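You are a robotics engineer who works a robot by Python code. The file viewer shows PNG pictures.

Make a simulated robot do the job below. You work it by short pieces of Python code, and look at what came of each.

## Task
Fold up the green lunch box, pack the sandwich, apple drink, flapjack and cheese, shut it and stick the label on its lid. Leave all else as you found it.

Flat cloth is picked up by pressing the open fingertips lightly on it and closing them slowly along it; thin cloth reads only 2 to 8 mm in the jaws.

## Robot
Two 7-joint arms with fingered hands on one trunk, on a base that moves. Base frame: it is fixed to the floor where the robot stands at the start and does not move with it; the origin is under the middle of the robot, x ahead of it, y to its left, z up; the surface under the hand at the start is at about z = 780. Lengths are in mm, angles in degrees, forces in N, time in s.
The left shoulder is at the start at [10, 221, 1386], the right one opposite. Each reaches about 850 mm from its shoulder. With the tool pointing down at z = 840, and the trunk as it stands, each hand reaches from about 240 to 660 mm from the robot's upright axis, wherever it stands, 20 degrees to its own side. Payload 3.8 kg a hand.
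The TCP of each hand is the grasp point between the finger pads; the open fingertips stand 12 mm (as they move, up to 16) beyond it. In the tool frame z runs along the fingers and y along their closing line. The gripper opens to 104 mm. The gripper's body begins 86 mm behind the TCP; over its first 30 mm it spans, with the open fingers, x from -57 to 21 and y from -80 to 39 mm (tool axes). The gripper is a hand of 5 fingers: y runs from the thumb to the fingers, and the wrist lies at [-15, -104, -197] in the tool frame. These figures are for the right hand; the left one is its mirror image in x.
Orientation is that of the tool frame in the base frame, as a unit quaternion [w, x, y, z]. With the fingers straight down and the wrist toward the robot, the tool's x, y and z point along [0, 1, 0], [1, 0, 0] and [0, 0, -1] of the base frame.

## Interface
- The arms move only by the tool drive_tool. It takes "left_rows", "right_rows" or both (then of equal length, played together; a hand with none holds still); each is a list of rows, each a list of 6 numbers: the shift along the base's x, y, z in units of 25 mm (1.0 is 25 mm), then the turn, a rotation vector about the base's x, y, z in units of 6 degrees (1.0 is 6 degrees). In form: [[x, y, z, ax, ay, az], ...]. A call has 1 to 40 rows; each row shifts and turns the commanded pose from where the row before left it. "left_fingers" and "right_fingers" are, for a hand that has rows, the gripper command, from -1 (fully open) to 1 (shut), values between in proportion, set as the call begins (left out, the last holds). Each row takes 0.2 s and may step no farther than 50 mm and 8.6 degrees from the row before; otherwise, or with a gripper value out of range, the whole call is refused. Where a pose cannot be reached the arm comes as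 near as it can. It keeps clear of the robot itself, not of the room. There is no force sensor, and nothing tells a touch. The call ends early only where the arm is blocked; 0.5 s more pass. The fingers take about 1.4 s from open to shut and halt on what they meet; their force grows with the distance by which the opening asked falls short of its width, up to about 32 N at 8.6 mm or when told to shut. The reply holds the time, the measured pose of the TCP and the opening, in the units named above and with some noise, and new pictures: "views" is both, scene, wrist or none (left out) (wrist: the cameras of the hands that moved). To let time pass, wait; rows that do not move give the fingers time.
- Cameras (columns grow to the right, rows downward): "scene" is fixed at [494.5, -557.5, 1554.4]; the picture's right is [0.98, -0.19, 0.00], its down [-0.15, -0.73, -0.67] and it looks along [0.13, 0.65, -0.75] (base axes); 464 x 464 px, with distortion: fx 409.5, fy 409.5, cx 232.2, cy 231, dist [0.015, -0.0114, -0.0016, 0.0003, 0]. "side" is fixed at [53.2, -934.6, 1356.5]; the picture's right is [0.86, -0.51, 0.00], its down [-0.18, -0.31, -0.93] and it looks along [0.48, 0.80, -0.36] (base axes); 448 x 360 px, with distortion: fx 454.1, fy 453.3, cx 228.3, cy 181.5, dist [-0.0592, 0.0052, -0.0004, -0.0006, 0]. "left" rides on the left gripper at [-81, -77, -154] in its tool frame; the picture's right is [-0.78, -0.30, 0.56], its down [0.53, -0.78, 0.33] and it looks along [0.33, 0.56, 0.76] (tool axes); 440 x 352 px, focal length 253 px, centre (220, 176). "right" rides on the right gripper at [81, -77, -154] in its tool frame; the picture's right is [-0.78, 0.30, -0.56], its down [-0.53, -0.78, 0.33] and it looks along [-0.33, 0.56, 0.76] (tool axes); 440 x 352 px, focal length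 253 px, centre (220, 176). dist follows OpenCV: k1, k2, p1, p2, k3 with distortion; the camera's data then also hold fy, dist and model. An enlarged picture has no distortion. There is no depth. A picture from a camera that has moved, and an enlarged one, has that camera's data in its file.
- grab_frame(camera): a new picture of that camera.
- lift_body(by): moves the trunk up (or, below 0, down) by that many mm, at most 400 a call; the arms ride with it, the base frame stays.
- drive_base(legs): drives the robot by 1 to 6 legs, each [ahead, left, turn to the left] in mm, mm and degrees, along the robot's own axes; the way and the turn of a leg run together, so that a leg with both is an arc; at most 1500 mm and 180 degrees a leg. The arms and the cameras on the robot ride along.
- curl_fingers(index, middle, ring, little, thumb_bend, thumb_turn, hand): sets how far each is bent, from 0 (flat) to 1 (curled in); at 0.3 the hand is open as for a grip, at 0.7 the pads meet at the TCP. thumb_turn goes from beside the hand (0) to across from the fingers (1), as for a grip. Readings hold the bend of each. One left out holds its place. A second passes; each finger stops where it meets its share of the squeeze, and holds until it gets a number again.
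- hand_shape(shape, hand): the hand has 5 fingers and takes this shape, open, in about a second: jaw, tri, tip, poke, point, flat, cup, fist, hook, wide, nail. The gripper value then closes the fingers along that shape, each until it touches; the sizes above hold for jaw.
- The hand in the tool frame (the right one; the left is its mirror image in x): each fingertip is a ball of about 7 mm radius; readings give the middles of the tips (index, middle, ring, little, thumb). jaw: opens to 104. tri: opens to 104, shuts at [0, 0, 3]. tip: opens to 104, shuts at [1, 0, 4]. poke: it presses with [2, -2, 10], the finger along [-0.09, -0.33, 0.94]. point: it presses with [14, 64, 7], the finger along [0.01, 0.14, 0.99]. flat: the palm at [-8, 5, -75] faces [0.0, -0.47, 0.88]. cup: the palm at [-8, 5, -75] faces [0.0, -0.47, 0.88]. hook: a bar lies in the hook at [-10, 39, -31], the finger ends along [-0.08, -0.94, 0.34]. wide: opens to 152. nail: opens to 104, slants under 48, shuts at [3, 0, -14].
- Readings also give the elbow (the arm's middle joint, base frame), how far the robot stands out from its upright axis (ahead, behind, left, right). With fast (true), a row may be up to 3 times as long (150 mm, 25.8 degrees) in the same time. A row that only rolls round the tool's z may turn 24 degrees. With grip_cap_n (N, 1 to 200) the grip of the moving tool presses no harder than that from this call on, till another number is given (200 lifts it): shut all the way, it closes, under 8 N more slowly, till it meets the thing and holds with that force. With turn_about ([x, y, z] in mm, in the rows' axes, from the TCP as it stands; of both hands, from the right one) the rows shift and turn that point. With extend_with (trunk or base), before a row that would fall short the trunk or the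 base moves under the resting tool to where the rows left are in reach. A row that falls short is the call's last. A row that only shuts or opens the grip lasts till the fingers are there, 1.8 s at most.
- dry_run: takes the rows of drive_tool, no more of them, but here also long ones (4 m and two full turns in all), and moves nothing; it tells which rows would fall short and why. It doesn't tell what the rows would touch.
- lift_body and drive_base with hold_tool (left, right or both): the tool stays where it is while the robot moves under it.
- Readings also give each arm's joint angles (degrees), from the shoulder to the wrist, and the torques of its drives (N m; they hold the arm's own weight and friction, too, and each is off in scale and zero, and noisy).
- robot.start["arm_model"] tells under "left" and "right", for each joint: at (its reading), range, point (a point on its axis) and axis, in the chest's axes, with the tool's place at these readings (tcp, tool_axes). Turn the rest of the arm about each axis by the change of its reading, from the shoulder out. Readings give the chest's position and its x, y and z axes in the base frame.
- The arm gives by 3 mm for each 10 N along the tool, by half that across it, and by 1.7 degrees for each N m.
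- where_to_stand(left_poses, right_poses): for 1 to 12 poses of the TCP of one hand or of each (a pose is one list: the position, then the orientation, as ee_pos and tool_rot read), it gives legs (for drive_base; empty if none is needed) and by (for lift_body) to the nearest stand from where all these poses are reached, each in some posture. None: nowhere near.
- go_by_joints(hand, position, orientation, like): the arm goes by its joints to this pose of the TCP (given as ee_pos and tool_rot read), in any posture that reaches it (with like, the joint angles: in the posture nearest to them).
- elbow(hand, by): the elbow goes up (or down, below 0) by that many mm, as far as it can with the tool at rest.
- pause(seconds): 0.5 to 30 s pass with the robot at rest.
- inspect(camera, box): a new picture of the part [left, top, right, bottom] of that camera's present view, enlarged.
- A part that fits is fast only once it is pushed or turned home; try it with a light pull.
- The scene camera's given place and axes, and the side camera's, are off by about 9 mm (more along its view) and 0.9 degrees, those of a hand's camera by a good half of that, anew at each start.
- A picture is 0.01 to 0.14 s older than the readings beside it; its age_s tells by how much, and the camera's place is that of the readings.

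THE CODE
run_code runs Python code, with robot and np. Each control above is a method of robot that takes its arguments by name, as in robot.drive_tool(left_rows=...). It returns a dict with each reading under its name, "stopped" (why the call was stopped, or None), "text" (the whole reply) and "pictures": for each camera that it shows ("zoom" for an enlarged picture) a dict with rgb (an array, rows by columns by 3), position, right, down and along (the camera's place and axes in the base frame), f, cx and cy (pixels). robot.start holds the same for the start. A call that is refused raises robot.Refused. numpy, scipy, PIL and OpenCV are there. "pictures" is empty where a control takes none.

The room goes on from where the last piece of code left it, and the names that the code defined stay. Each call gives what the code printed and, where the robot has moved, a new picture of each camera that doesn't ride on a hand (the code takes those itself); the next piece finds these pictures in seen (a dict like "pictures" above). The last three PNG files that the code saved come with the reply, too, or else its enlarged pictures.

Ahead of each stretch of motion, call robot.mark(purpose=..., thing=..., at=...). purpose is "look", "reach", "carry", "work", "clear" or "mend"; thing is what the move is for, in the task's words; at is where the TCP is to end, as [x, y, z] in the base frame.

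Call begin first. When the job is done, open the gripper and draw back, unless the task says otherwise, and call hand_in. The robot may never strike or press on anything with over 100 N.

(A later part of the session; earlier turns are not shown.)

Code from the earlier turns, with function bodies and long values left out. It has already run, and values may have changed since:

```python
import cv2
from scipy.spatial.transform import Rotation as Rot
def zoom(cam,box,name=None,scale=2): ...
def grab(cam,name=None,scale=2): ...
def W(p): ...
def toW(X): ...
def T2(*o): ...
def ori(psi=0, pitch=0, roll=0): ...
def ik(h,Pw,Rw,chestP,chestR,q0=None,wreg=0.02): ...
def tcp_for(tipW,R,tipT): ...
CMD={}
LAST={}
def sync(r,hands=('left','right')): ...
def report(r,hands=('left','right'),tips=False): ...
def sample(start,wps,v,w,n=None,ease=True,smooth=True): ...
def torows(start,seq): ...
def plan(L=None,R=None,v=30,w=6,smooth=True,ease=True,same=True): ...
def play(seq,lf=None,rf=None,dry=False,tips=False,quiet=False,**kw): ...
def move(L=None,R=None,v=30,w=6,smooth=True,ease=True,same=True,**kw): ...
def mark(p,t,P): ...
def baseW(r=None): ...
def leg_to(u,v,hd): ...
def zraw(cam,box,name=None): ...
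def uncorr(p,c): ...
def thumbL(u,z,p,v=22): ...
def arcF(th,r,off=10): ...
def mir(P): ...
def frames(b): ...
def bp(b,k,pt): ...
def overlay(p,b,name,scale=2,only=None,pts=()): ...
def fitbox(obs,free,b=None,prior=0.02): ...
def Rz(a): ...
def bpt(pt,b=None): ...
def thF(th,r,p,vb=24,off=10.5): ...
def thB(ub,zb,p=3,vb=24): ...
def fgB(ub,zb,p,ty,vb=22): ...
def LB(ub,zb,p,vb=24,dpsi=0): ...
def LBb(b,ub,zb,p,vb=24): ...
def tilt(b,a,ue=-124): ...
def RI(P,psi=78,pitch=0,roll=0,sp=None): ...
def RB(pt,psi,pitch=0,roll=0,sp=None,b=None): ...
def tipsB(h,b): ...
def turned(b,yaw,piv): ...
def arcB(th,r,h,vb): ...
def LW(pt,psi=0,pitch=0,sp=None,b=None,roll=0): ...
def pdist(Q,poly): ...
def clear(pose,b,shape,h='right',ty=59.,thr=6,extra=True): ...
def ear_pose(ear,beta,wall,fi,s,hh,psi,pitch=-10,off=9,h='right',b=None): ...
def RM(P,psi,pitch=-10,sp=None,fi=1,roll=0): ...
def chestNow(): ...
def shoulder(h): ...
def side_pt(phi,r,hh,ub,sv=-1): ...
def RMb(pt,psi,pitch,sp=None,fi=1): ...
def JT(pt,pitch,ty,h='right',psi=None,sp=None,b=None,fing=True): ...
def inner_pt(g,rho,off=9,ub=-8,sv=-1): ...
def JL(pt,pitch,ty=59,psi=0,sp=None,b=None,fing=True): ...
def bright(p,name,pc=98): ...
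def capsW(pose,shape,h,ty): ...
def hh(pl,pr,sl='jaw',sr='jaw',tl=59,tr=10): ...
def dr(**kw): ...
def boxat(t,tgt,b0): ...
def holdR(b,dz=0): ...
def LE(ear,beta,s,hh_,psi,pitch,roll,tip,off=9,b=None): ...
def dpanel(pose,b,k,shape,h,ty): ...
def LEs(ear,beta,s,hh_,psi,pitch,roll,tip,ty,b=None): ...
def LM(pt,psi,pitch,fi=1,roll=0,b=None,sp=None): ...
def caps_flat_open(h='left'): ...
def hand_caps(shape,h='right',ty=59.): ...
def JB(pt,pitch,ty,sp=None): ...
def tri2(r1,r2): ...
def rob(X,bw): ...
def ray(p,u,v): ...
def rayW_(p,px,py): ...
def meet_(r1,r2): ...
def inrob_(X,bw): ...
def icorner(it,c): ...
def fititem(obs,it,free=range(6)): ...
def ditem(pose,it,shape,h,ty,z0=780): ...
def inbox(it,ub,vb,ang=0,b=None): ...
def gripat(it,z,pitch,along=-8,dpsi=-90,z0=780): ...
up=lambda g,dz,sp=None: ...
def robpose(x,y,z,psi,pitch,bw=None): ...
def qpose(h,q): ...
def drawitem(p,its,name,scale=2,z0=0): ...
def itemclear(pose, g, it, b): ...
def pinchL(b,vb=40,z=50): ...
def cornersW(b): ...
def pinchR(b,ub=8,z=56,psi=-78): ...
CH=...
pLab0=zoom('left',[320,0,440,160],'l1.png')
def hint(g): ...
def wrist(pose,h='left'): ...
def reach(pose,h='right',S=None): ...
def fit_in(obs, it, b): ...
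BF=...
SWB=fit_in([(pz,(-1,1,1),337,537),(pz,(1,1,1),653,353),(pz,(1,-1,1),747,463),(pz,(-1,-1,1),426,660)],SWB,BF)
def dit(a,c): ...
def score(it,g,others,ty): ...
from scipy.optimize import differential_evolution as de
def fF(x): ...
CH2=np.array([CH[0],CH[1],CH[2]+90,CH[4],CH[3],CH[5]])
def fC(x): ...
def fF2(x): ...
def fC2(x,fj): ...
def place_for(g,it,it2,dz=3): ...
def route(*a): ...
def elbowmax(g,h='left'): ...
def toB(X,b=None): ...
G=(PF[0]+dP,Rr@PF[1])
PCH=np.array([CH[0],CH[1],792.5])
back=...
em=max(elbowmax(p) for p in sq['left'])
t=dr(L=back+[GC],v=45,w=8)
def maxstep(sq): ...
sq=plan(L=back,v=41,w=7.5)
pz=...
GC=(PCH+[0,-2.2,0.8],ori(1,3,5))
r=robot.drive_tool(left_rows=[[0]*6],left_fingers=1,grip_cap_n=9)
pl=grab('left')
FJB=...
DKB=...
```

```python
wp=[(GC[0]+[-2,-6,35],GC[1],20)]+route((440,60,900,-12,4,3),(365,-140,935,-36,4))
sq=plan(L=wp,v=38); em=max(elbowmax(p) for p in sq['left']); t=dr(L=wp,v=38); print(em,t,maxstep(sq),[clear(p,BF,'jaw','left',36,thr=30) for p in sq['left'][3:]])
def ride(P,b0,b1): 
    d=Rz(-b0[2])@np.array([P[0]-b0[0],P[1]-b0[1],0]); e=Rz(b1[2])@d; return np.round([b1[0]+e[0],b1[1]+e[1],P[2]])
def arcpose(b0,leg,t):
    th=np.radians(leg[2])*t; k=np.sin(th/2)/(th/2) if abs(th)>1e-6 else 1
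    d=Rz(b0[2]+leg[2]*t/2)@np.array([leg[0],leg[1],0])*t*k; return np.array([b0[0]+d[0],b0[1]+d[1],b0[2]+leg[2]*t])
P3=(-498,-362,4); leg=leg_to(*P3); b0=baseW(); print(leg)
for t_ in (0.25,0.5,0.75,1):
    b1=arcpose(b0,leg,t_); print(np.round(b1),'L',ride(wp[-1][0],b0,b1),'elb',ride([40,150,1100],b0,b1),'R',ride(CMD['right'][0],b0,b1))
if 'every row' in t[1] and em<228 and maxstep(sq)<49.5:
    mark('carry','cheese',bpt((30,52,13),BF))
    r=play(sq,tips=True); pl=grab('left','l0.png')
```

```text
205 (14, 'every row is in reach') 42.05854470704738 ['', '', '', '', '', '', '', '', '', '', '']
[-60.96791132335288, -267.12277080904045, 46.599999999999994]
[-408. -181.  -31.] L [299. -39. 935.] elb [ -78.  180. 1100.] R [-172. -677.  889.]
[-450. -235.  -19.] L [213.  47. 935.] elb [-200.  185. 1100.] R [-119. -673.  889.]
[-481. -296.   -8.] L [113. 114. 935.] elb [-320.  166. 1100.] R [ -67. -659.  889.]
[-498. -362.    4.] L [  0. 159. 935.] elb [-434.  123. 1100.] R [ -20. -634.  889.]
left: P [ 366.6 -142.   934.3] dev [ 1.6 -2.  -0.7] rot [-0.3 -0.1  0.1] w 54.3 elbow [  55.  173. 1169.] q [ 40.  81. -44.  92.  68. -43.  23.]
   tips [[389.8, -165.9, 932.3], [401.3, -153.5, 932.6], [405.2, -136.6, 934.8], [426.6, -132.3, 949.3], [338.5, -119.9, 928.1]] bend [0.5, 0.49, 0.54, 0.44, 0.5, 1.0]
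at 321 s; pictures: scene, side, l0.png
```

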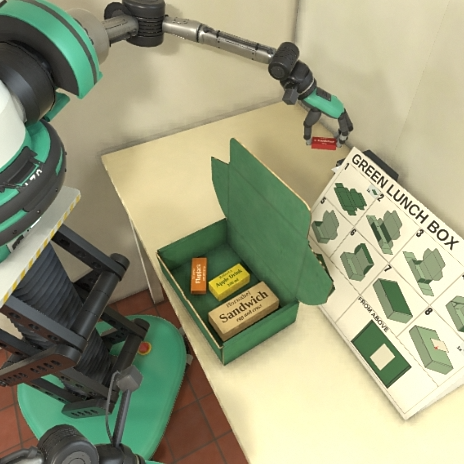

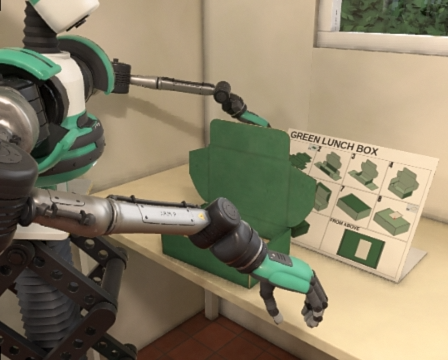

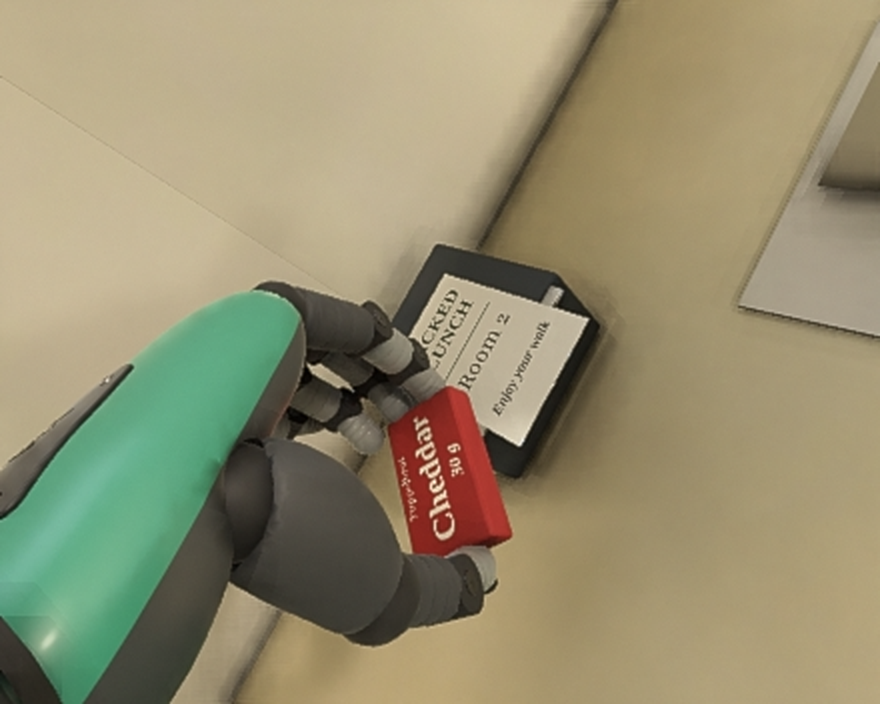

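```python
pLab1=zoom('left',[180,110,320,250],'l1.png'); pLabS=zoom('scene',[320,135,390,205],'s1.png')
el=toW(LAST['left_elbow'])
for t_ in np.linspace(0.1,1,10):
    b1=arcpose(b0,leg,t_); print(np.round(b1),'L',ride(CMD['left'][0],b0,b1),'elb',ride(el,b0,b1),'R',ride(CMD['right'][0],b0,b1))
```

```text
[-378. -153.  -38.] L [341. -98. 935.] elb [   6.  189. 1169.] R [-204. -675.  889.]
[-399. -171.  -33.] L [314. -58. 935.] elb [ -43.  201. 1169.] R [-183. -677.  889.]
[-418. -191.  -29.] L [283. -20. 935.] elb [ -93.  209. 1169.] R [-162. -677.  889.]
[-435. -212.  -24.] L [250.  15. 935.] elb [-144.  212. 1169.] R [-140. -676.  889.]
[-450. -235.  -19.] L [213.  47. 935.] elb [-195.  212. 1169.] R [-119. -673.  889.]
[-464. -258.  -15.] L [175.  77. 935.] elb [-246.  208. 1169.] R [ -98. -669.  889.]
[-476. -283.  -10.] L [134. 103. 935.] elb [-296.  199. 1169.] R [ -77. -663.  889.]
[-485. -309.   -5.] L [ 91. 125. 935.] elb [-346.  186. 1169.] R [ -58. -655.  889.]
[-493. -335.   -1.] L [ 46. 144. 935.] elb [-394.  170. 1169.] R [ -38. -645.  889.]
[-498. -362.    4.] L [  0. 159. 935.] elb [-440.  149. 1169.] R [ -20. -634.  889.]
at 321 s; pictures: l1.png, s1.png
```

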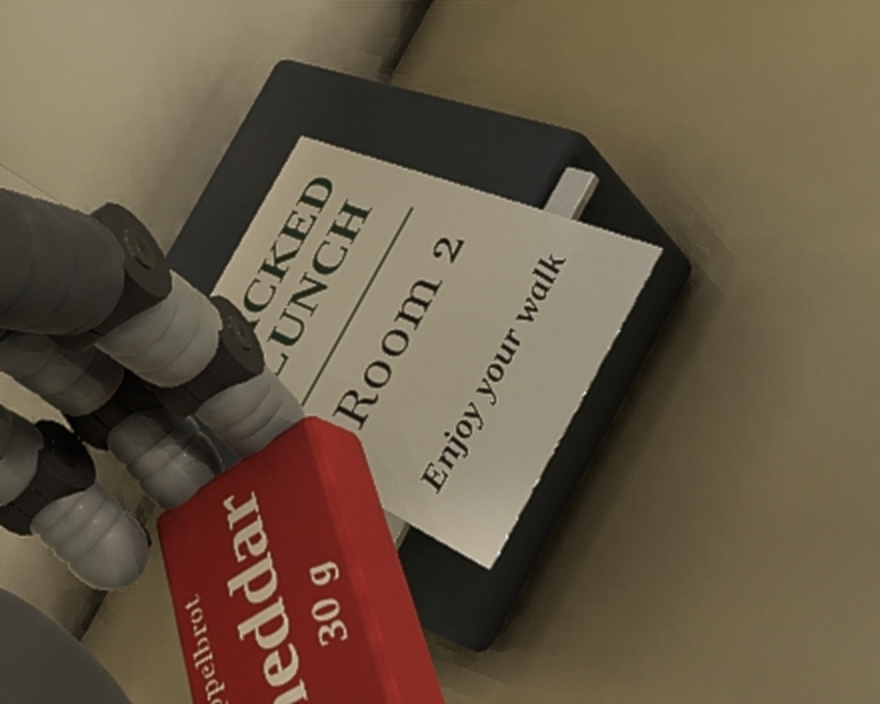

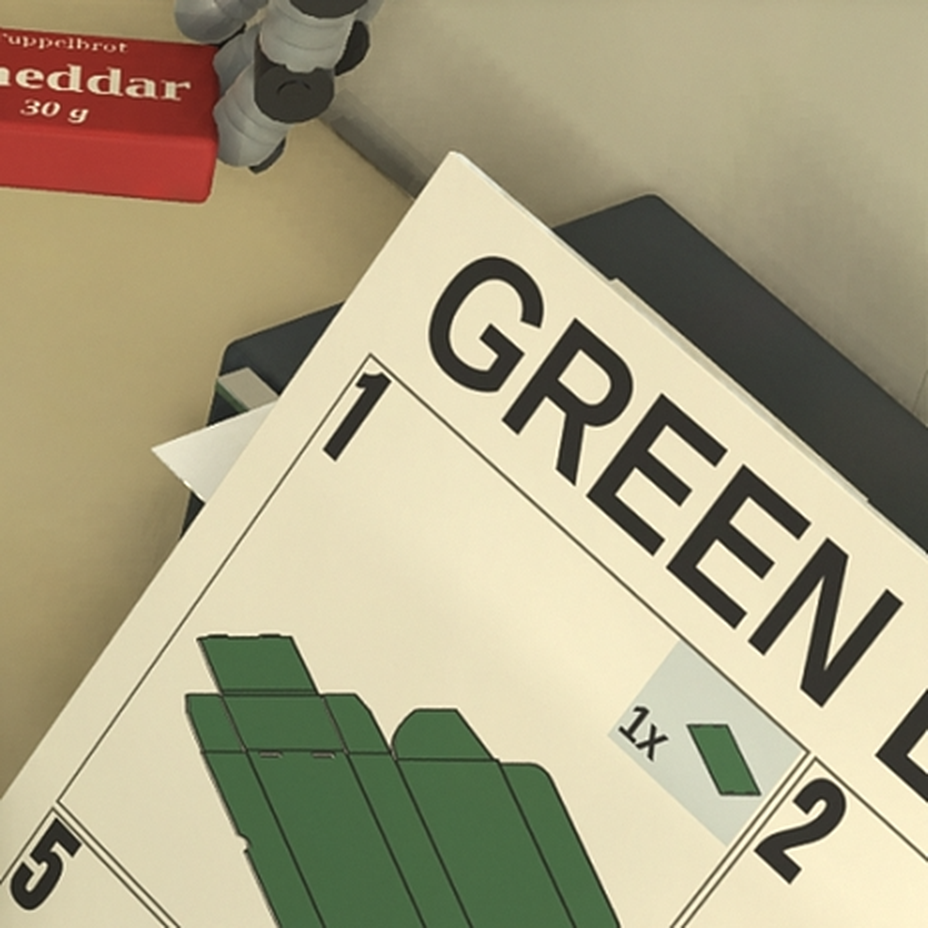

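```python
FLc=T2((pLab1,491,570),(pLab0,681,596),(pLabS,151,448)); BLc=T2((pLab0,656,159),(pLabS,612,278)); BRc=T2((pLab1,302,137),(pLabS,868,498)); print(FLc,BLc,BRc)
def leg_between(b,u,v,hd):
    d=np.array([u-b[0],v-b[1]]); th=np.radians(hd-b[2]); a=np.radians(b[2])+th/2
    k=1 if abs(th)<1e-6 else (th/2)/np.sin(th/2)
    return [float(k*(d[0]*np.cos(a)+d[1]*np.sin(a))),float(k*(-d[0]*np.sin(a)+d[1]*np.cos(a))),float(hd-b[2])]
Pm=(-430,-238,-27); legs=[leg_between(b0,*Pm),leg_between(Pm,*P3)]; print(legs)
for bb,lg in ((b0,legs[0]),(np.array(Pm,float),legs[1])):
    for t_ in (0.33,0.66,1):
        b1=arcpose(bb,lg,t_); print(np.round(b1),'L',ride(CMD['left'][0],b0,b1),'elb',ride(el,b0,b1),'R',ride(CMD['right'][0],b0,b1))
mark('carry','cheese',bpt((30,52,13),BF))
r=robot.drive_base(legs=legs); LAST.update({k:v for k,v in r.items() if k!='pictures'}); sync(r); report(r); print(baseW(),shoulder('left'),shoulder('right'),r['stopped'])
pl=grab('left','l0.png'); pr=grab('right'); overlay(pr,BF,'r0.png')
```

```text
(array([ 386.2, -163.7,  854.2]), array([1.5, 1.6, 0.2])) (array([ 497.4, -168.2,  858.2]), array([1.4, 1.4])) (array([ 499.1, -241.4,  853.6]), array([0.1, 0.1]))
[[-2.6489704241553187, -125.9766531792878, 15.599999999999994], [-42.42888726969151, -136.72933178356126, 31.0]]
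[-384. -168.  -37.] L [ 335. -107.  935.] elb [  -2.  177. 1169.] R [-205. -688.  889.]
[-408. -201.  -32.] L [302. -76. 935.] elb [ -59.  177. 1169.] R [-184. -703.  889.]
[-430. -238.  -27.] L [266. -48. 935.] elb [-117.  170. 1169.] R [-160. -717.  889.]
[-460. -275.  -17.] L [191.  36. 935.] elb [-225.  183. 1169.] R [-109. -698.  889.]
[-483. -316.   -7.] L [103. 106. 935.] elb [-332.  176. 1169.] R [ -62. -671.  889.]
[-498. -362.    4.] L [  0. 159. 935.] elb [-440.  149. 1169.] R [ -20. -634.  889.]
left: P [ -0.5 163.  933.9] dev [0. 0. 0.] rot [0. 0. 0.] w 53.6 elbow [-447.  152. 1172.] q [ 39.  81. -44.  92.  68. -43.  23.]
right: P [ -17.4 -629.   888.7] dev [0. 0. 0.] rot [0. 0. 0.] w 29.1 elbow [-362. -857. 1205.] q [ 103.   82. -126.  125.   27.  -43.   74.]
[-493.3 -363.6    4.1] [-480.4 -137.2 1213.4] [-447.9 -578.2 1213.4] None
at 324 s; pictures: scene, side, l0.png, r0.png
```

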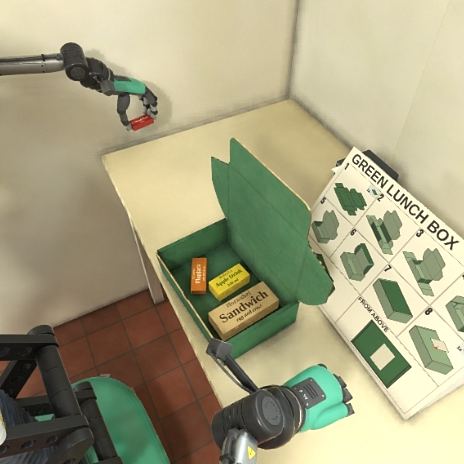

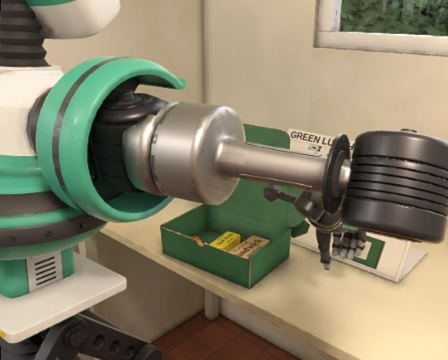

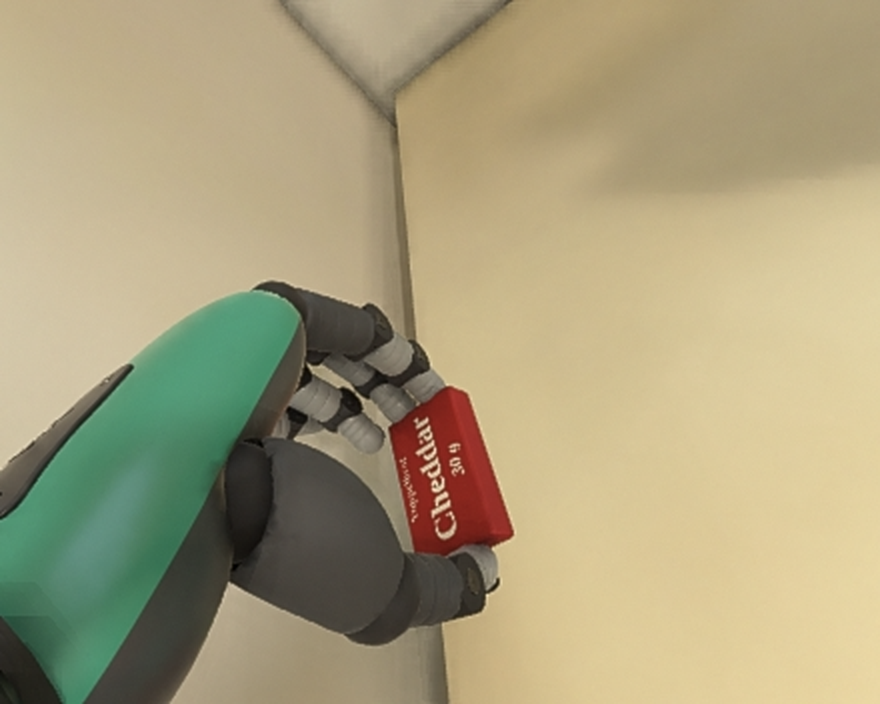

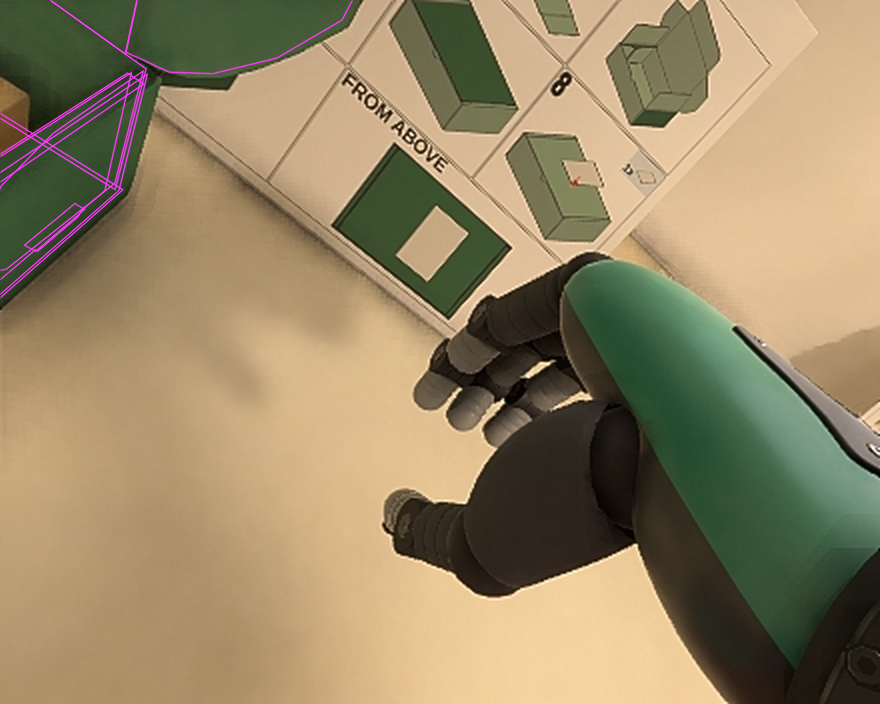

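```python
pCard=zoom('right',[150,55,270,175],'r1.png')
CHh=CH2.copy(); CHh[0]=475.5; CHh[1]=200.8; CHh[2]=90.0
GCm=(np.array([476.9,198.4,793.7]),GC[1])
def cpose(x):
    it=inbox(CHh,x[0],x[1],x[2]); g=place_for(GCm,CHh,it)
    ax=Rz(it[2])@np.array([1.,0,0]); Rp=Rot.from_rotvec(-ax*np.radians(x[3])).as_matrix()
    return it,(g[0]+[0,0,0.55*abs(x[3])],Rp@g[1])
def fC(x): it,g=cpose(x); return -score(it,g,[DKB,SWB,FJB],39)
for rng_ in ((60,130),(-20,60),(130,200)):
    s=de(fC,[(-60,65),(-20,100),rng_,(-6,6)],seed=2,maxiter=25,popsize=8,polish=False); it,g=cpose(s.x)
    print(np.round(s.x,1),round(-s.fun,1),clear(g,BF,'jaw','left',39,thr=3),ditem(g,DKB,'jaw','left',39,783),ditem(g,FJB,'jaw','left',39,783),dit(it,DKB),dit(it,FJB))
```

```text
[ 28.7  60.9 107.1   4.5] 1.3 i/B:1.3 l/iL:2.6 t/floor:0.1 {'t': 1.3} {'t': 1.4} 4.22951143174857 2.3824351506210064
[25.4 94.4 -0.1 -5.6] -5.0 t/eBL:-8.5 t/oL:-8.5 t/iL:-5.0 t/sL:-3.9 {'i': 2.2, 'm': 1.7, 'r': 3.5} {} 30.313722947060857 -0.09445208119506354
[-57.5  95.7 180.8  -5.2] -6.4 i/eFL:-3.9 i/oL:-7.5 i/sL:-6.0 i/iL:-1.2 m/eFL:-4.3 m/oL:-7.3 m/sL:-4.5 m/iL:-0.3 r/F:-1.9 r/eFL:-4.5 r/oL:-7.5 r/sL:-5.7 r/iL:-0.2 l/F:0.2 l/eFL:0.7 l/oL:3.0 {} {'t': -5.2} 40.604992223311164 -4.207567544174431
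at 324 s; pictures: r1.png
```

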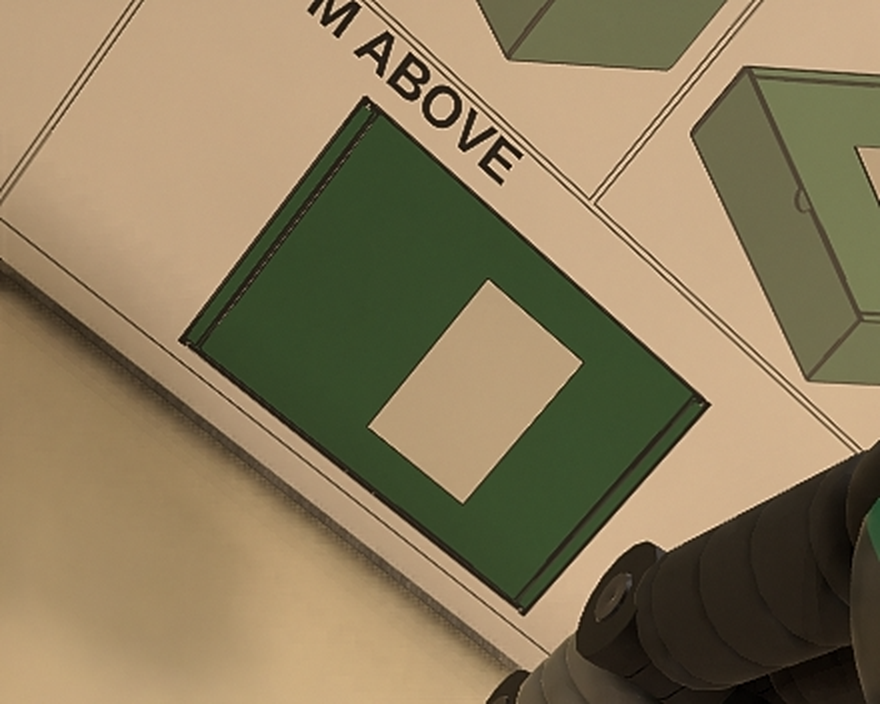

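```python
H=cv2.getPerspectiveTransform(np.float32([(366,96),(712,404),(524,614),(178,341)]),np.float32([(88,135),(88,-135),(-88,-135),(-88,135)]))
LABD=cv2.perspectiveTransform(np.float32([[(489,279),(583,362),(463,503),(368,427)]]),H)[0]; print(np.round(LABD,1),LABD.mean(0))
def fC(x):
    it,g=cpose(x); return -min(score(it,g,[],35)+2,min(ditem(g,DKB,'jaw','left',35.5,783).values(),default=8),min(ditem(g,FJB,'jaw','left',35.5,783).values(),default=8),dit(it,DKB),dit(DKB,it),dit(it,FJB),dit(FJB,it))
s=de(fC,[(15,50),(45,85),(80,125),(-4,6)],seed=2,maxiter=30,popsize=8,polish=False); CHB,PC=cpose(s.x)
print(np.round(s.x,1),round(-s.fun,1),clear(PC,BF,'jaw','left',35,thr=6),'|',clear(PC,BF,'jaw','left',40,thr=3),ditem(PC,DKB,'jaw','left',35.5,783),ditem(PC,FJB,'jaw','left',35.5,783),dit(CHB,DKB),dit(CHB,FJB),PC[0])
```

```text
[[ 56.7  18. ]
 [ 56.1 -56.9]
 [-56.7 -57.5]
 [-56.9  17.6]] [ -0.2 -19.7]
[ 31.3  61.1 104.5   5.9] 4.0 i/B:2.1 l/sL:5.8 l/iL:4.5 t/floor:0.6 t/table:3.6 | i/B:-1.7 t/floor:-0.2 t/table:2.8 {'t': 4.0} {'t': 4.0} 5.499121879330531 4.009047520959324 [  15.5 -268.4  799.9]
at 324 s; pictures: none, as the robot has not moved
```

```python
ub=Rz(BF['yaw'])@np.array([1.,0,0])
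wp=[(np.array([-28,-90,925.]),ori(14,6,2)),(PC[0]-22*ub+[0,8,98],PC[1]),(PC[0]-3*ub+[0,0,34],PC[1],20)]
sq=plan(L=wp,v=38); print([(itemclear(p,GCm,CHh,BF),clear(p,BF,'jaw','left',35,thr=8)) for p in sq['left']]); t=dr(L=wp+[PC],v=38); print(t,maxstep(sq),max(elbowmax(p) for p in sq['left']))
if 'every row' in t[1] and maxstep(sq)<49.5:
    mark('carry','cheese',PC[0])
    r=play(sq,tips=True); print(tipsB('left',BF))
    pl=grab('left'); drawitem(pl,[CHB,FJB,DKB,SWB],'l0.png',z0=3); pz=zoom('scene',[150,200,310,360]); overlay(pz,BF,'s0.png')
```

```text
[((271.5, 'dL'), ''), ((242.6, 'dL'), ''), ((209.1, 'dL'), ''), ((176.2, 'dL'), ''), ((144.1, 'dL'), ''), ((113.4, 'dL'), ''), ((85.4, 'dL'), ''), ((64.1, 'dL'), ''), ((54.4, 'dL'), ''), ((41.3, 'sL'), ''), ((36.0, 'sL'), ''), ((41.8, 'sL'), ''), ((42.7, 'iL'), ''), ((37.9, 'lid'), ''), ((32.4, 'B'), ''), ((27.4, 'B'), ''), ((24.7, 'B'), 'i/lid:5.8 i/B:5.8')]
(18, 'every row is in reach') 45.74524487464585 155
left: P [  10.4 -266.7  833.4] dev [-2.1  2.  -0.5] rot [-0.1  0.3  0. ] w 53.3 elbow [-294.  -38. 1012.] q [ 46.  22. -69.  98.   1. -90.  78.]
   tips [[43.2, -260.4, 833.4], [39.1, -244.1, 835.3], [27.0, -231.8, 838.4], [34.6, -213.3, 855.4], [-23.6, -278.5, 824.8]] bend [0.5, 0.49, 0.54, 0.44, 0.5, 1.0]
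[[ 61.6  64.8  50.4]
 [ 58.8  81.4  52.3]
 [ 47.8  94.6  55.4]
 [ 57.  112.4  72.4]
 [ -6.5  52.5  41.8]]
at 328 s; pictures: scene, side, l0.png, s0.png
```

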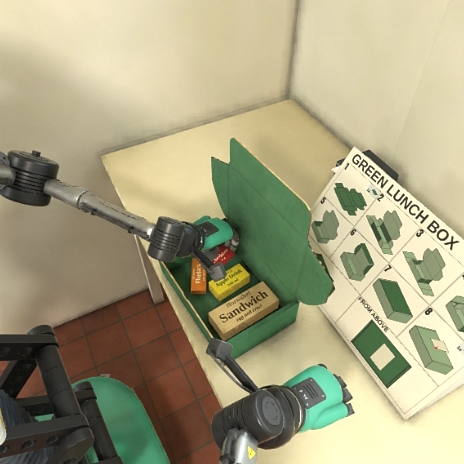

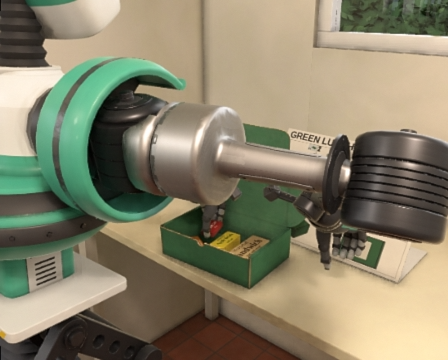

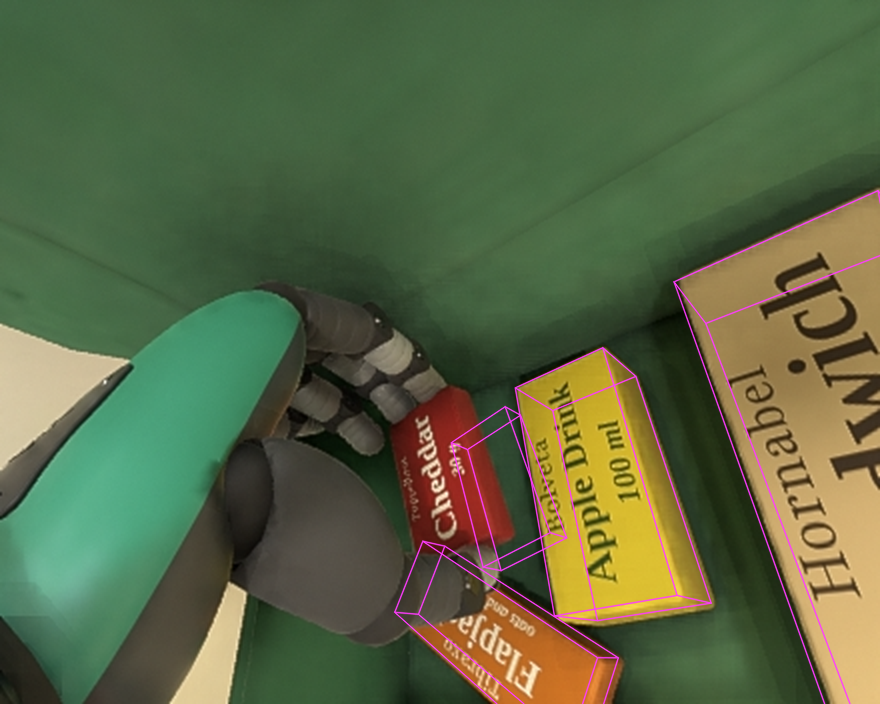

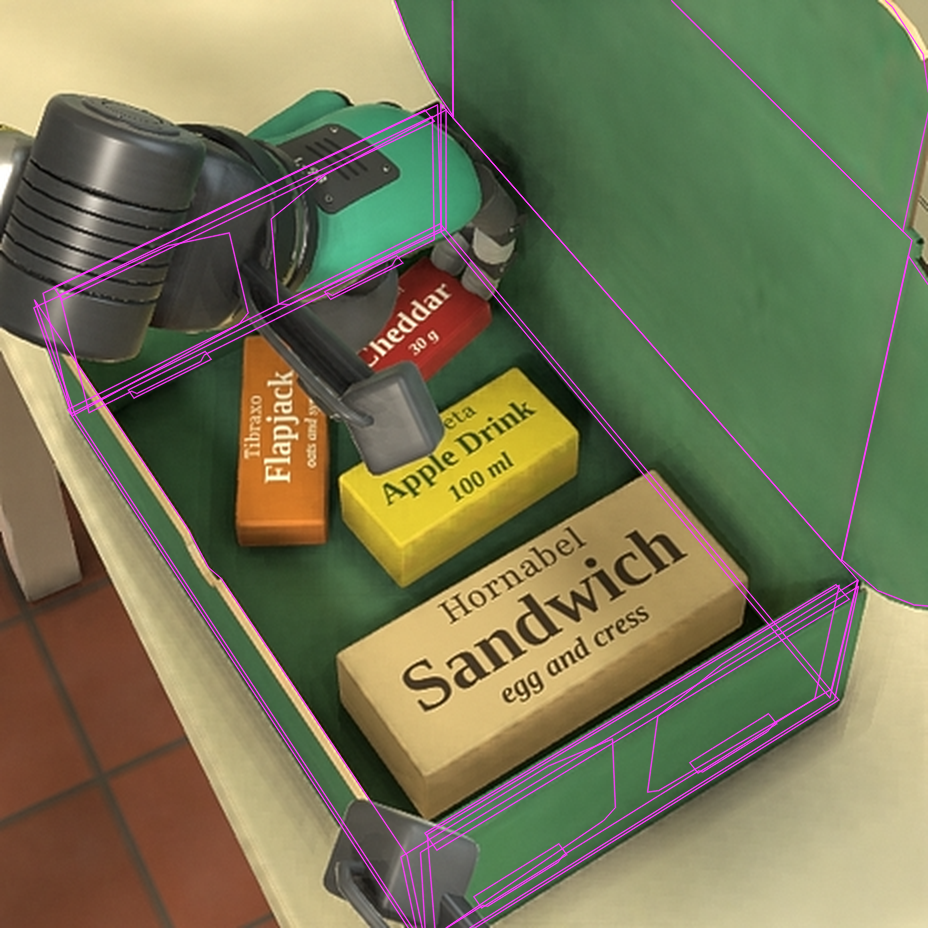

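```python
PC2=(PC[0]+[1.8,-1.0,0.2],PC[1])
r=move(L=[(PC2[0]+[0,0,16],PC2[1]),PC2],v=11,tips=True); print(tipsB('left',BF))
pl=grab('left'); drawitem(pl,[CHB,FJB,DKB,SWB],'l0.png',z0=3)
```

```text
left: P [  15.6 -268.8  800.6] dev [-1.7  0.6  0.5] rot [-0.1  0.2 -0. ] w 53.3 elbow [-295.  -49. 1006.] q [ 45.  21. -70.  92.  -1. -86.  80.]
   tips [[48.4, -262.6, 800.6], [44.3, -246.3, 802.6], [32.2, -234.0, 805.6], [39.8, -215.4, 822.6], [-18.4, -280.6, 792.0]] bend [0.5, 0.49, 0.54, 0.44, 0.5, 1.0]
[[ 66.6  62.2  17.6]
 [ 63.8  78.8  19.6]
 [ 52.8  92.1  22.6]
 [ 62.  109.9  39.6]
 [ -1.5  49.9   9. ]]
at 329 s; pictures: scene, side, l0.png
```

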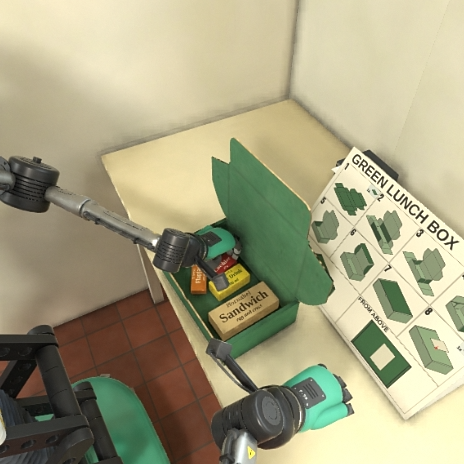

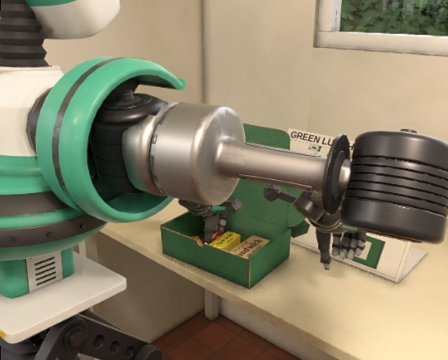

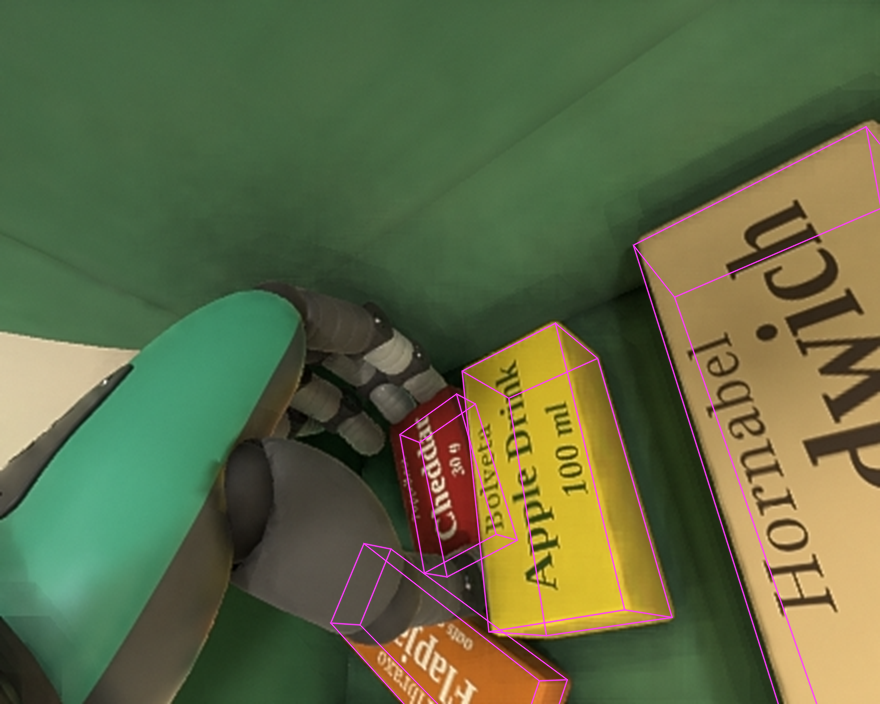

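```python
mark('clear','cheese',PC2[0]+[-15,0,90])
r=robot.drive_tool(left_rows=[[0]*6],left_fingers=-0.25); report(r,['left'],True)
pl=grab('left'); drawitem(pl,[CHB,FJB,DKB,SWB],'l0.png',z0=3)
def bstate(th,ph,T=0,b=None): b=dict(b or BF); b.update(dL=th,dR=th,lid=ph+90-b['B'],T=T); return b
def flappose(h,th,ph,s,hh_,psi,pitch,roll,ty,b=None,off=7.0):
    bb=bstate(th,ph,b=b); sg=1 if h=='left' else -1
    X=bp(bb,'dL' if sg>0 else 'dR',(166+hh_,sg*(122+s),-3-off)); R=ori(sg*psi+bb['yaw'],pitch,-sg*roll)
    return (tcp_for(X,R,[-6*sg,ty,3.5]),R),bb
for th,ph in ((0,0),(45,18),(100,20),(100,50)):
    g,bb=flappose('left',th,ph,52,112,0,15,50,59); print(th,ph,np.round(toB(g[0])),clear(g,bb,'jaw','left',59,thr=8))
print(toB(bp(bstate(90,0),'dL',(166+112,122+52,0))),toB(bp(bstate(90,90),'lid',(335,0,0))),toB(bp(bstate(90,90),'dL',(280,191,-3))),toB(bp(BF,'iL',(0,230,-3))),toB(bp(BF,'sL',(0,214,-3))))
```

```text
left: P [  15.3 -268.7  801.1] dev [-2.   0.7  1. ] rot [-0.2  0.3  0.1] w 66.0 elbow [-295.  -49. 1006.] q [ 45.  21. -70.  92.  -1. -86.  79.]
   tips [[53.9, -260.1, 802.2], [49.4, -244.4, 804.2], [36.4, -231.4, 807.6], [38.5, -215.5, 823.8], [-24.0, -281.8, 792.1]] bend [0.46, 0.44, 0.5, 0.45, 0.44, 1.0]
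0 0 [ 40. 169. 177.] i/dL:-2.1 m/dL:-0.7 r/dL:2.3
45 18 [-33. 160. 162.] i/dL:-0.5 m/dL:4.4
100 20 [-57. 116. 152.] i/dL:-0.5
100 50 [-88. 116.  96.] i/dL:-0.5 r/oL:6.8 r/sL:7.1
[ 37.1 120.5 189. ] [-79.9   0.   75.5] [-24.9 123.5   8. ] [  0.  125.5  63.3] [  0.  130.9  76.9]
at 330 s; pictures: scene, side, l0.png
```

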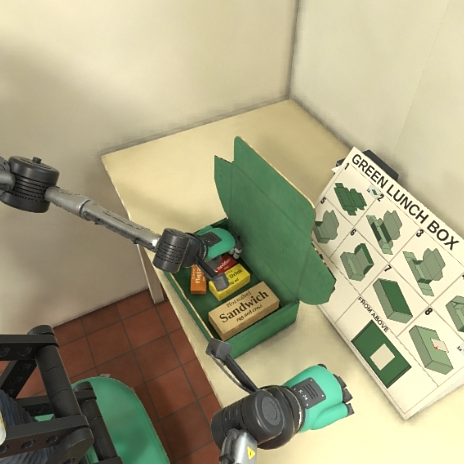

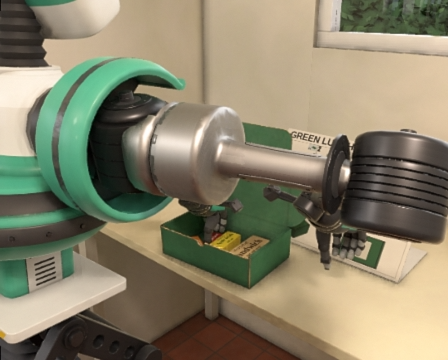

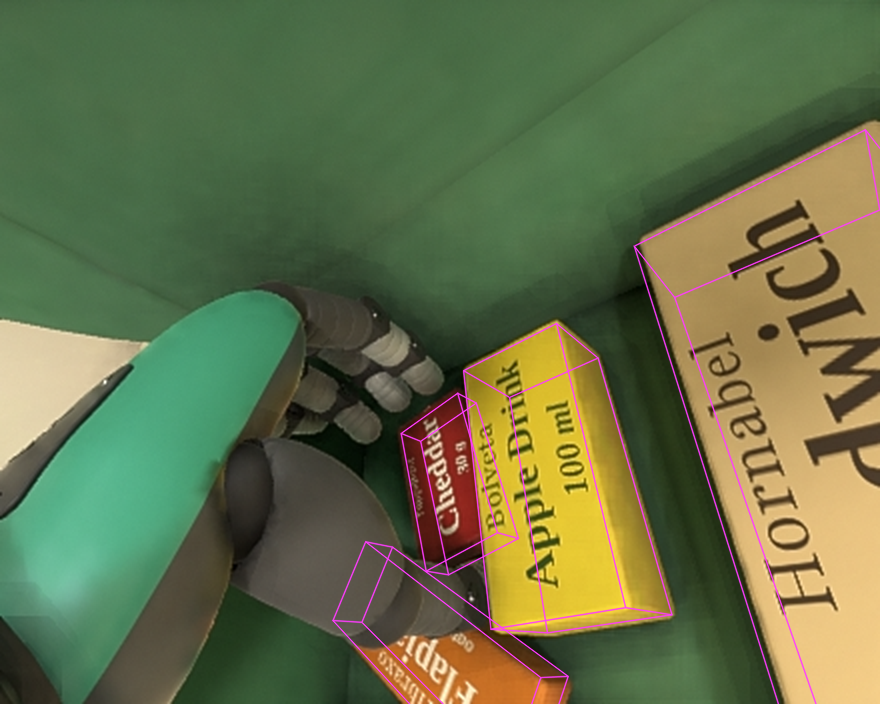

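```python
SWEEP=[(0,0,57),(15,9,56),(30,14,54),(45,16,53),(60,16,51),(75,16,50),(90,17,48),(101,20,47),(101,30,47),(101,40,47),(101,50,47)]
HO=(0,15,50); HH=118
for h in ('left','right'):
    for th,ph,s in SWEEP:
        g,bb=flappose(h,th,ph,s,HH,*HO,59,off=7.5); q,e,pts=ik(h,*g,*chestNow())
        print(h,th,ph,np.round(toB(g[0])),reach(g,h),np.round(q),round(e),np.round(pts[3]),clear(g,bb,'jaw',h,59,thr=8))
def stoppose(psi,pitch,roll,vb=-119,z=35,ty=59,b=None,gap=0):
    b=b or BF; R=ori(psi+b['yaw'],pitch,roll); return (tcp_for(bpt((90+7.5+gap,vb,z),b),R,[6,ty,3.5]),R)
for o in ((20,15,50),(30,15,40),(40,10,30),(30,10,50),(45,15,45),(35,20,30)):
    g=stoppose(*o); q,e,pts=ik('right',*g,*chestNow()); print(o,reach(g,'right'),np.round(q),round(e),clear(g,bstate(89,50),'jaw','right',59,thr=10))
```

```text
left 0 0 [ 40. 174. 183.] 380 [  5.  22.   3. 116.  50. -53.  31.] 0 [-458.  -26.  943.] i/dL:-0.4 m/dL:0.0 r/dL:6.9
left 15 9 [  7. 173. 180.] 351 [ -2.  22.   5. 123.  50. -53.  31.] 0 [-492.  -27.  942.] i/dL:-0.0 m/dL:0.9 r/dL:7.9
left 30 14 [-16. 168. 175.] 333 [ -8.  22.   6. 127.  50. -51.  32.] 0 [-516.  -28.  943.] i/dL:-0.0 m/dL:2.7
left 45 16 [-31. 161. 170.] 321 [-11.  22.   5. 129.  49. -50.  32.] 0 [-533.  -30.  945.] i/dL:-0.0 m/dL:5.2
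left 60 16 [-39. 150. 167.] 314 [-13.  22.   4. 131.  46. -49.  34.] 0 [-540.  -31.  946.] i/dL:-0.0 m/dL:7.7
left 75 16 [-45. 138. 166.] 308 [-14.  22.   2. 132.  43. -48.  36.] 0 [-545.  -32.  947.] i/dL:-0.0
left 90 17 [-49. 126. 164.] 305 [-14.  22.  -1. 133.  40. -47.  38.] 0 [-546.  -34.  946.] i/dL:-0.0
left 101 20 [-54. 117. 159.] 302 [-15.  22.  -2. 133.  38. -45.  40.] 0 [-550.  -35.  947.] i/dL:0.0
left 101 30 [-69. 117. 143.] 300 [-19.  22.  -2. 134.  38. -42.  38.] 0 [-571.  -36.  953.] i/dL:-0.0
left 101 40 [-81. 117. 124.] 304 [-23.  22.  -3. 133.  39. -38.  35.] 0 [-587.  -37.  958.] i/dL:-0.0
left 101 50 [-90. 117. 104.] 313 [-25.  22.  -3. 131.  40. -34.  32.] 0 [-598.  -38.  963.] i/dL:0.0
right 0 0 [  40. -174.  183.] 389 [  6.  22.   5. 114.  54. -55.  27.] 0 [-403. -686.  944.] i/dR:-0.4 m/dR:-0.0 r/dR:6.9
right 15 9 [   7. -173.  180.] 361 [ -1.  22.   7. 120.  54. -55.  27.] 0 [-437. -690.  942.] i/dR:-0.0 m/dR:0.9 r/dR:7.9
right 30 14 [ -16. -168.  175.] 343 [ -6.  22.   8. 124.  54. -53.  28.] 0 [-462. -692.  943.] i/dR:-0.0 m/dR:2.7
right 45 16 [ -31. -161.  170.] 331 [-10.  22.   8. 127.  53. -51.  28.] 0 [-479. -693.  945.] i/dR:-0.0 m/dR:5.2
right 60 16 [ -39. -150.  167.] 322 [-12.  22.   6. 129.  51. -50.  30.] 0 [-487. -693.  946.] i/dR:-0.0 m/dR:7.7
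right 75 16 [ -45. -138.  166.] 316 [-13.  22.   5. 130.  49. -49.  31.] 0 [-492. -693.  946.] i/dR:0.0
right 90 17 [ -49. -126.  164.] 312 [-13.  22.   2. 131.  46. -48.  34.] 0 [-495. -692.  946.] i/dR:-0.0
right 101 20 [ -54. -117.  159.] 309 [-14.  22.   1. 132.  44. -47.  35.] 0 [-500. -691.  947.] i/dR:0.0
right 101 30 [ -69. -117.  143.] 307 [-19.  22.   1. 132.  44. -43.  32.] 0 [-520. -693.  953.] i/dR:-0.0
right 101 40 [ -81. -117.  124.] 310 [-23.  22.   1. 132.  46. -39.  29.] 0 [-536. -694.  958.] i/dR:0.0
right 101 50 [ -90. -117.  104.] 318 [-25.  22.  -0. 130.  47. -36.  26.] 0 [-547. -695.  963.] i/dR:0.0
(20, 15, 50) 519 [ 14.  19.  -5.  78.  82. -53. -19.] 0 i/B:0.2 i/eBR:4.4 i/oR:6.6 i/iR:9.8 m/B:4.3 m/eBR:5.7 m/oR:7.1 r/table:6.4 l/table:4.9 t/floor:4.1 t/eFR:0.7 t/oR:-3.6 t/iR:3.4 t/table:5.4
(30, 15, 40) 531 [ 20.  19.  -5.  74.  78. -62. -28.] 0 i/B:0.2 i/eBR:5.4 i/oR:8.0 i/iR:9.8 m/B:7.0 m/eBR:8.5 m/oR:9.6 t/table:2.5
(40, 10, 30) 548 [ 29.  19.  -7.  68.  71. -73. -36.] 0 i/B:0.2 i/eBR:6.5 i/oR:9.4 i/iR:9.8 m/B:9.9 t/table:9.1
(30, 10, 50) 562 [ 27.  18.  -4.  62.  83. -71. -28.] 0 i/B:0.2 i/eBR:6.0 i/oR:8.8 i/iR:9.8 m/B:6.0 m/eBR:7.5 m/oR:8.9 r/table:6.5 l/table:5.1
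(45, 15, 45) 595 [ 38.  17.  -5.  46.  82. -79. -45.] 0 i/B:0.2 i/eBR:6.4 i/oR:9.3 i/iR:9.8 m/B:9.0 r/table:8.7 l/card:9.5 l/table:9.0 t/table:3.8
(35, 20, 30) 521 [ 18.  19.  -5.  77.  76. -58. -36.] 0 i/B:0.2 i/eBR:3.3 i/oR:4.1 i/sR:9.5 i/iR:9.8 m/B:8.9 t/table:-8.1
at 330 s; pictures: none, as the robot has not moved
```

```python
TY=39.5
pz=zoom('scene',[140,120,370,380]); overlay(pz,BF,'s0.png')
for th,ph,s in SWEEP:
    g,bb=flappose('left',th,ph,s,HH,*HO,TY,off=7.5); print(th,ph,np.round(toB(g[0])),reach(g,'left'),clear(g,bb,'jaw','left',TY,thr=10))
```

```text
0 0 [ 59. 178. 186.] 396 i/dL:0.0 m/dL:0.0 r/dL:6.9
15 9 [ 26. 177. 184.] 367 i/dL:-0.0 m/dL:0.9 r/dL:7.9
30 14 [  3. 172. 178.] 349 i/dL:-0.0 m/dL:2.7 r/dL:9.7
45 16 [-12. 164. 173.] 336 i/dL:-0.0 m/dL:5.2
60 16 [-21. 154. 170.] 328 i/dL:-0.0 m/dL:7.7
75 16 [-27. 142. 169.] 322 i/dL:-0.0 m/dL:9.6
90 17 [-30. 130. 167.] 319 i/dL:-0.0
101 20 [-35. 120. 163.] 316 i/dL:0.0
101 30 [-50. 120. 146.] 313 i/dL:-0.0
101 40 [-62. 120. 128.] 316 i/dL:-0.0
101 50 [-71. 120. 107.] 324 i/dL:0.0
at 330 s; pictures: s0.png
```

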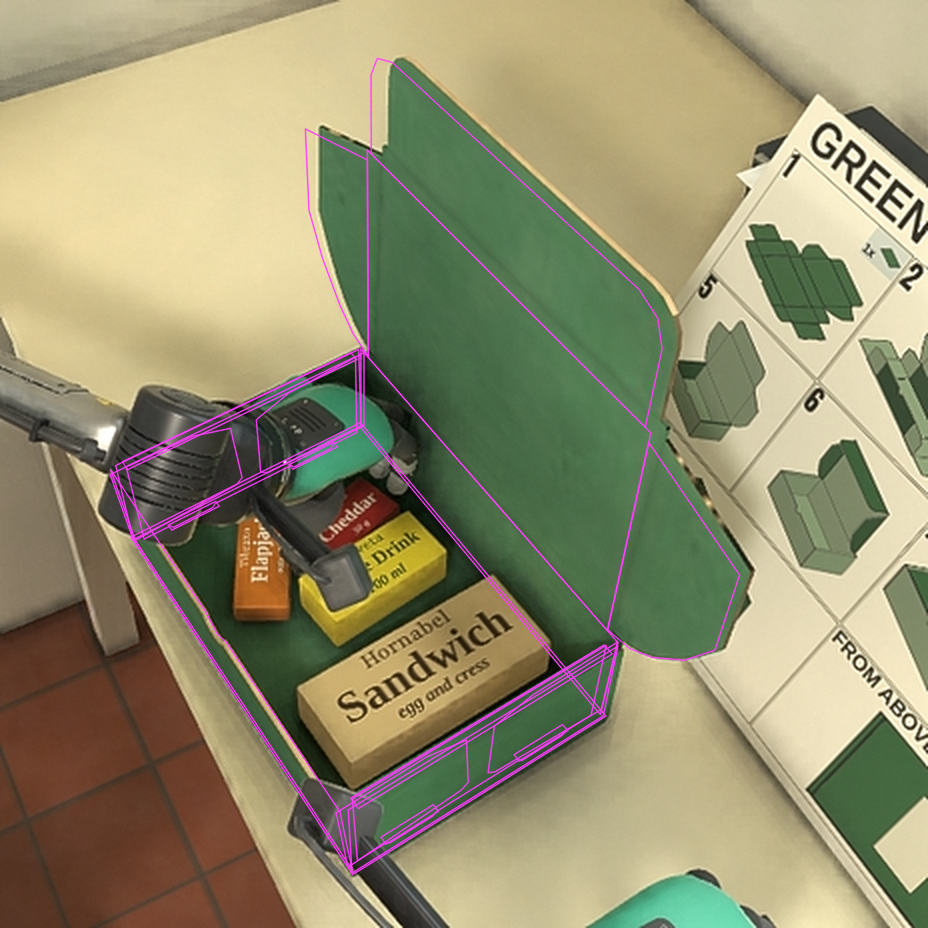

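```python
def shiftB(g,d,sp=None,b=None): b=b or BF; t=(g[0]+Rz(b['yaw'])@np.array(d,float),g[1]); return t+(sp,) if sp else t
gL0,_=flappose('left',0,-2,57,HH,*HO,TY,off=7.5); gR0,_=flappose('right',0,-2,57,HH,*HO,TY,off=7.5)
P0,R0=CMD['left']
wl=[shiftB((P0,R0),(-5,-1,40),14),LW((0,75,112),10,10,b=BF,roll=-8),LW((2,175,160),3,14,b=BF,roll=-35),shiftB(gL0,(-22,42,-3)),shiftB(gL0,(12,26,0),16)]
wr=[shiftB(gR0,(-35,-62,-20)),shiftB(gR0,(12,-26,0),16)]
sq=plan(L=wl,R=wr,v=30,w=7)
for a,c in zip(sq['left'],sq['right']): print(np.round(toB(a[0])),clear(a,BF,'jaw','left',TY,thr=7),'|',np.round(toB(c[0])),clear(c,BF,'jaw','right',TY,thr=10))
sw={h:[flappose(h,th,ph,s,HH,*HO,TY,off=7.5)[0] for th,ph,s in SWEEP] for h in ('left','right')}
print(dr(L=wl+sw['left'],R=wr+sw['right'],v=30,w=7),maxstep(sq))
```

```text
[35. 57. 21.] i/B:-2.8 i/lid:1.2 m/B:1.9 m/lid:5.1 t/floor:3.7 t/table:6.7 | [ -28. -295.  109.] 
[34. 57. 30.] i/B:-1.7 i/lid:-0.4 m/B:3.0 m/lid:5.0 | [ -24. -290.  116.] 
[32. 57. 44.] i/lid:1.2 i/B:0.5 m/B:5.2 m/lid:5.9 | [ -19. -284.  123.] 
[29. 57. 61.] i/lid:4.0 i/B:6.6 | [ -14. -278.  130.] 
[14. 63. 85.]  | [  -8. -272.  137.] 
[  1.  74. 109.]  | [  -1. -266.  143.] 
[ -1.  88. 124.]  | [   6. -260.  149.] 
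[ -1. 111. 135.]  | [  12. -254.  155.] 
[ -0. 139. 146.]  | [  20. -247.  160.] 
[  1. 165. 155.]  | [  27. -241.  165.] 
[  7. 189. 166.]  | [  35. -234.  169.] 
[ 27. 213. 178.]  | [  43. -227.  174.] 
[ 45. 219. 183.]  | [  53. -220.  178.] 
[ 59. 217. 185.]  | [  62. -213.  181.] 
[ 70. 210. 185.]  | [  71. -207.  184.] 
[ 75. 204. 186.]  | [  75. -204.  186.] 
(23, 'every row is in reach') 32.76931037692072
at 330 s; pictures: scene, side
```

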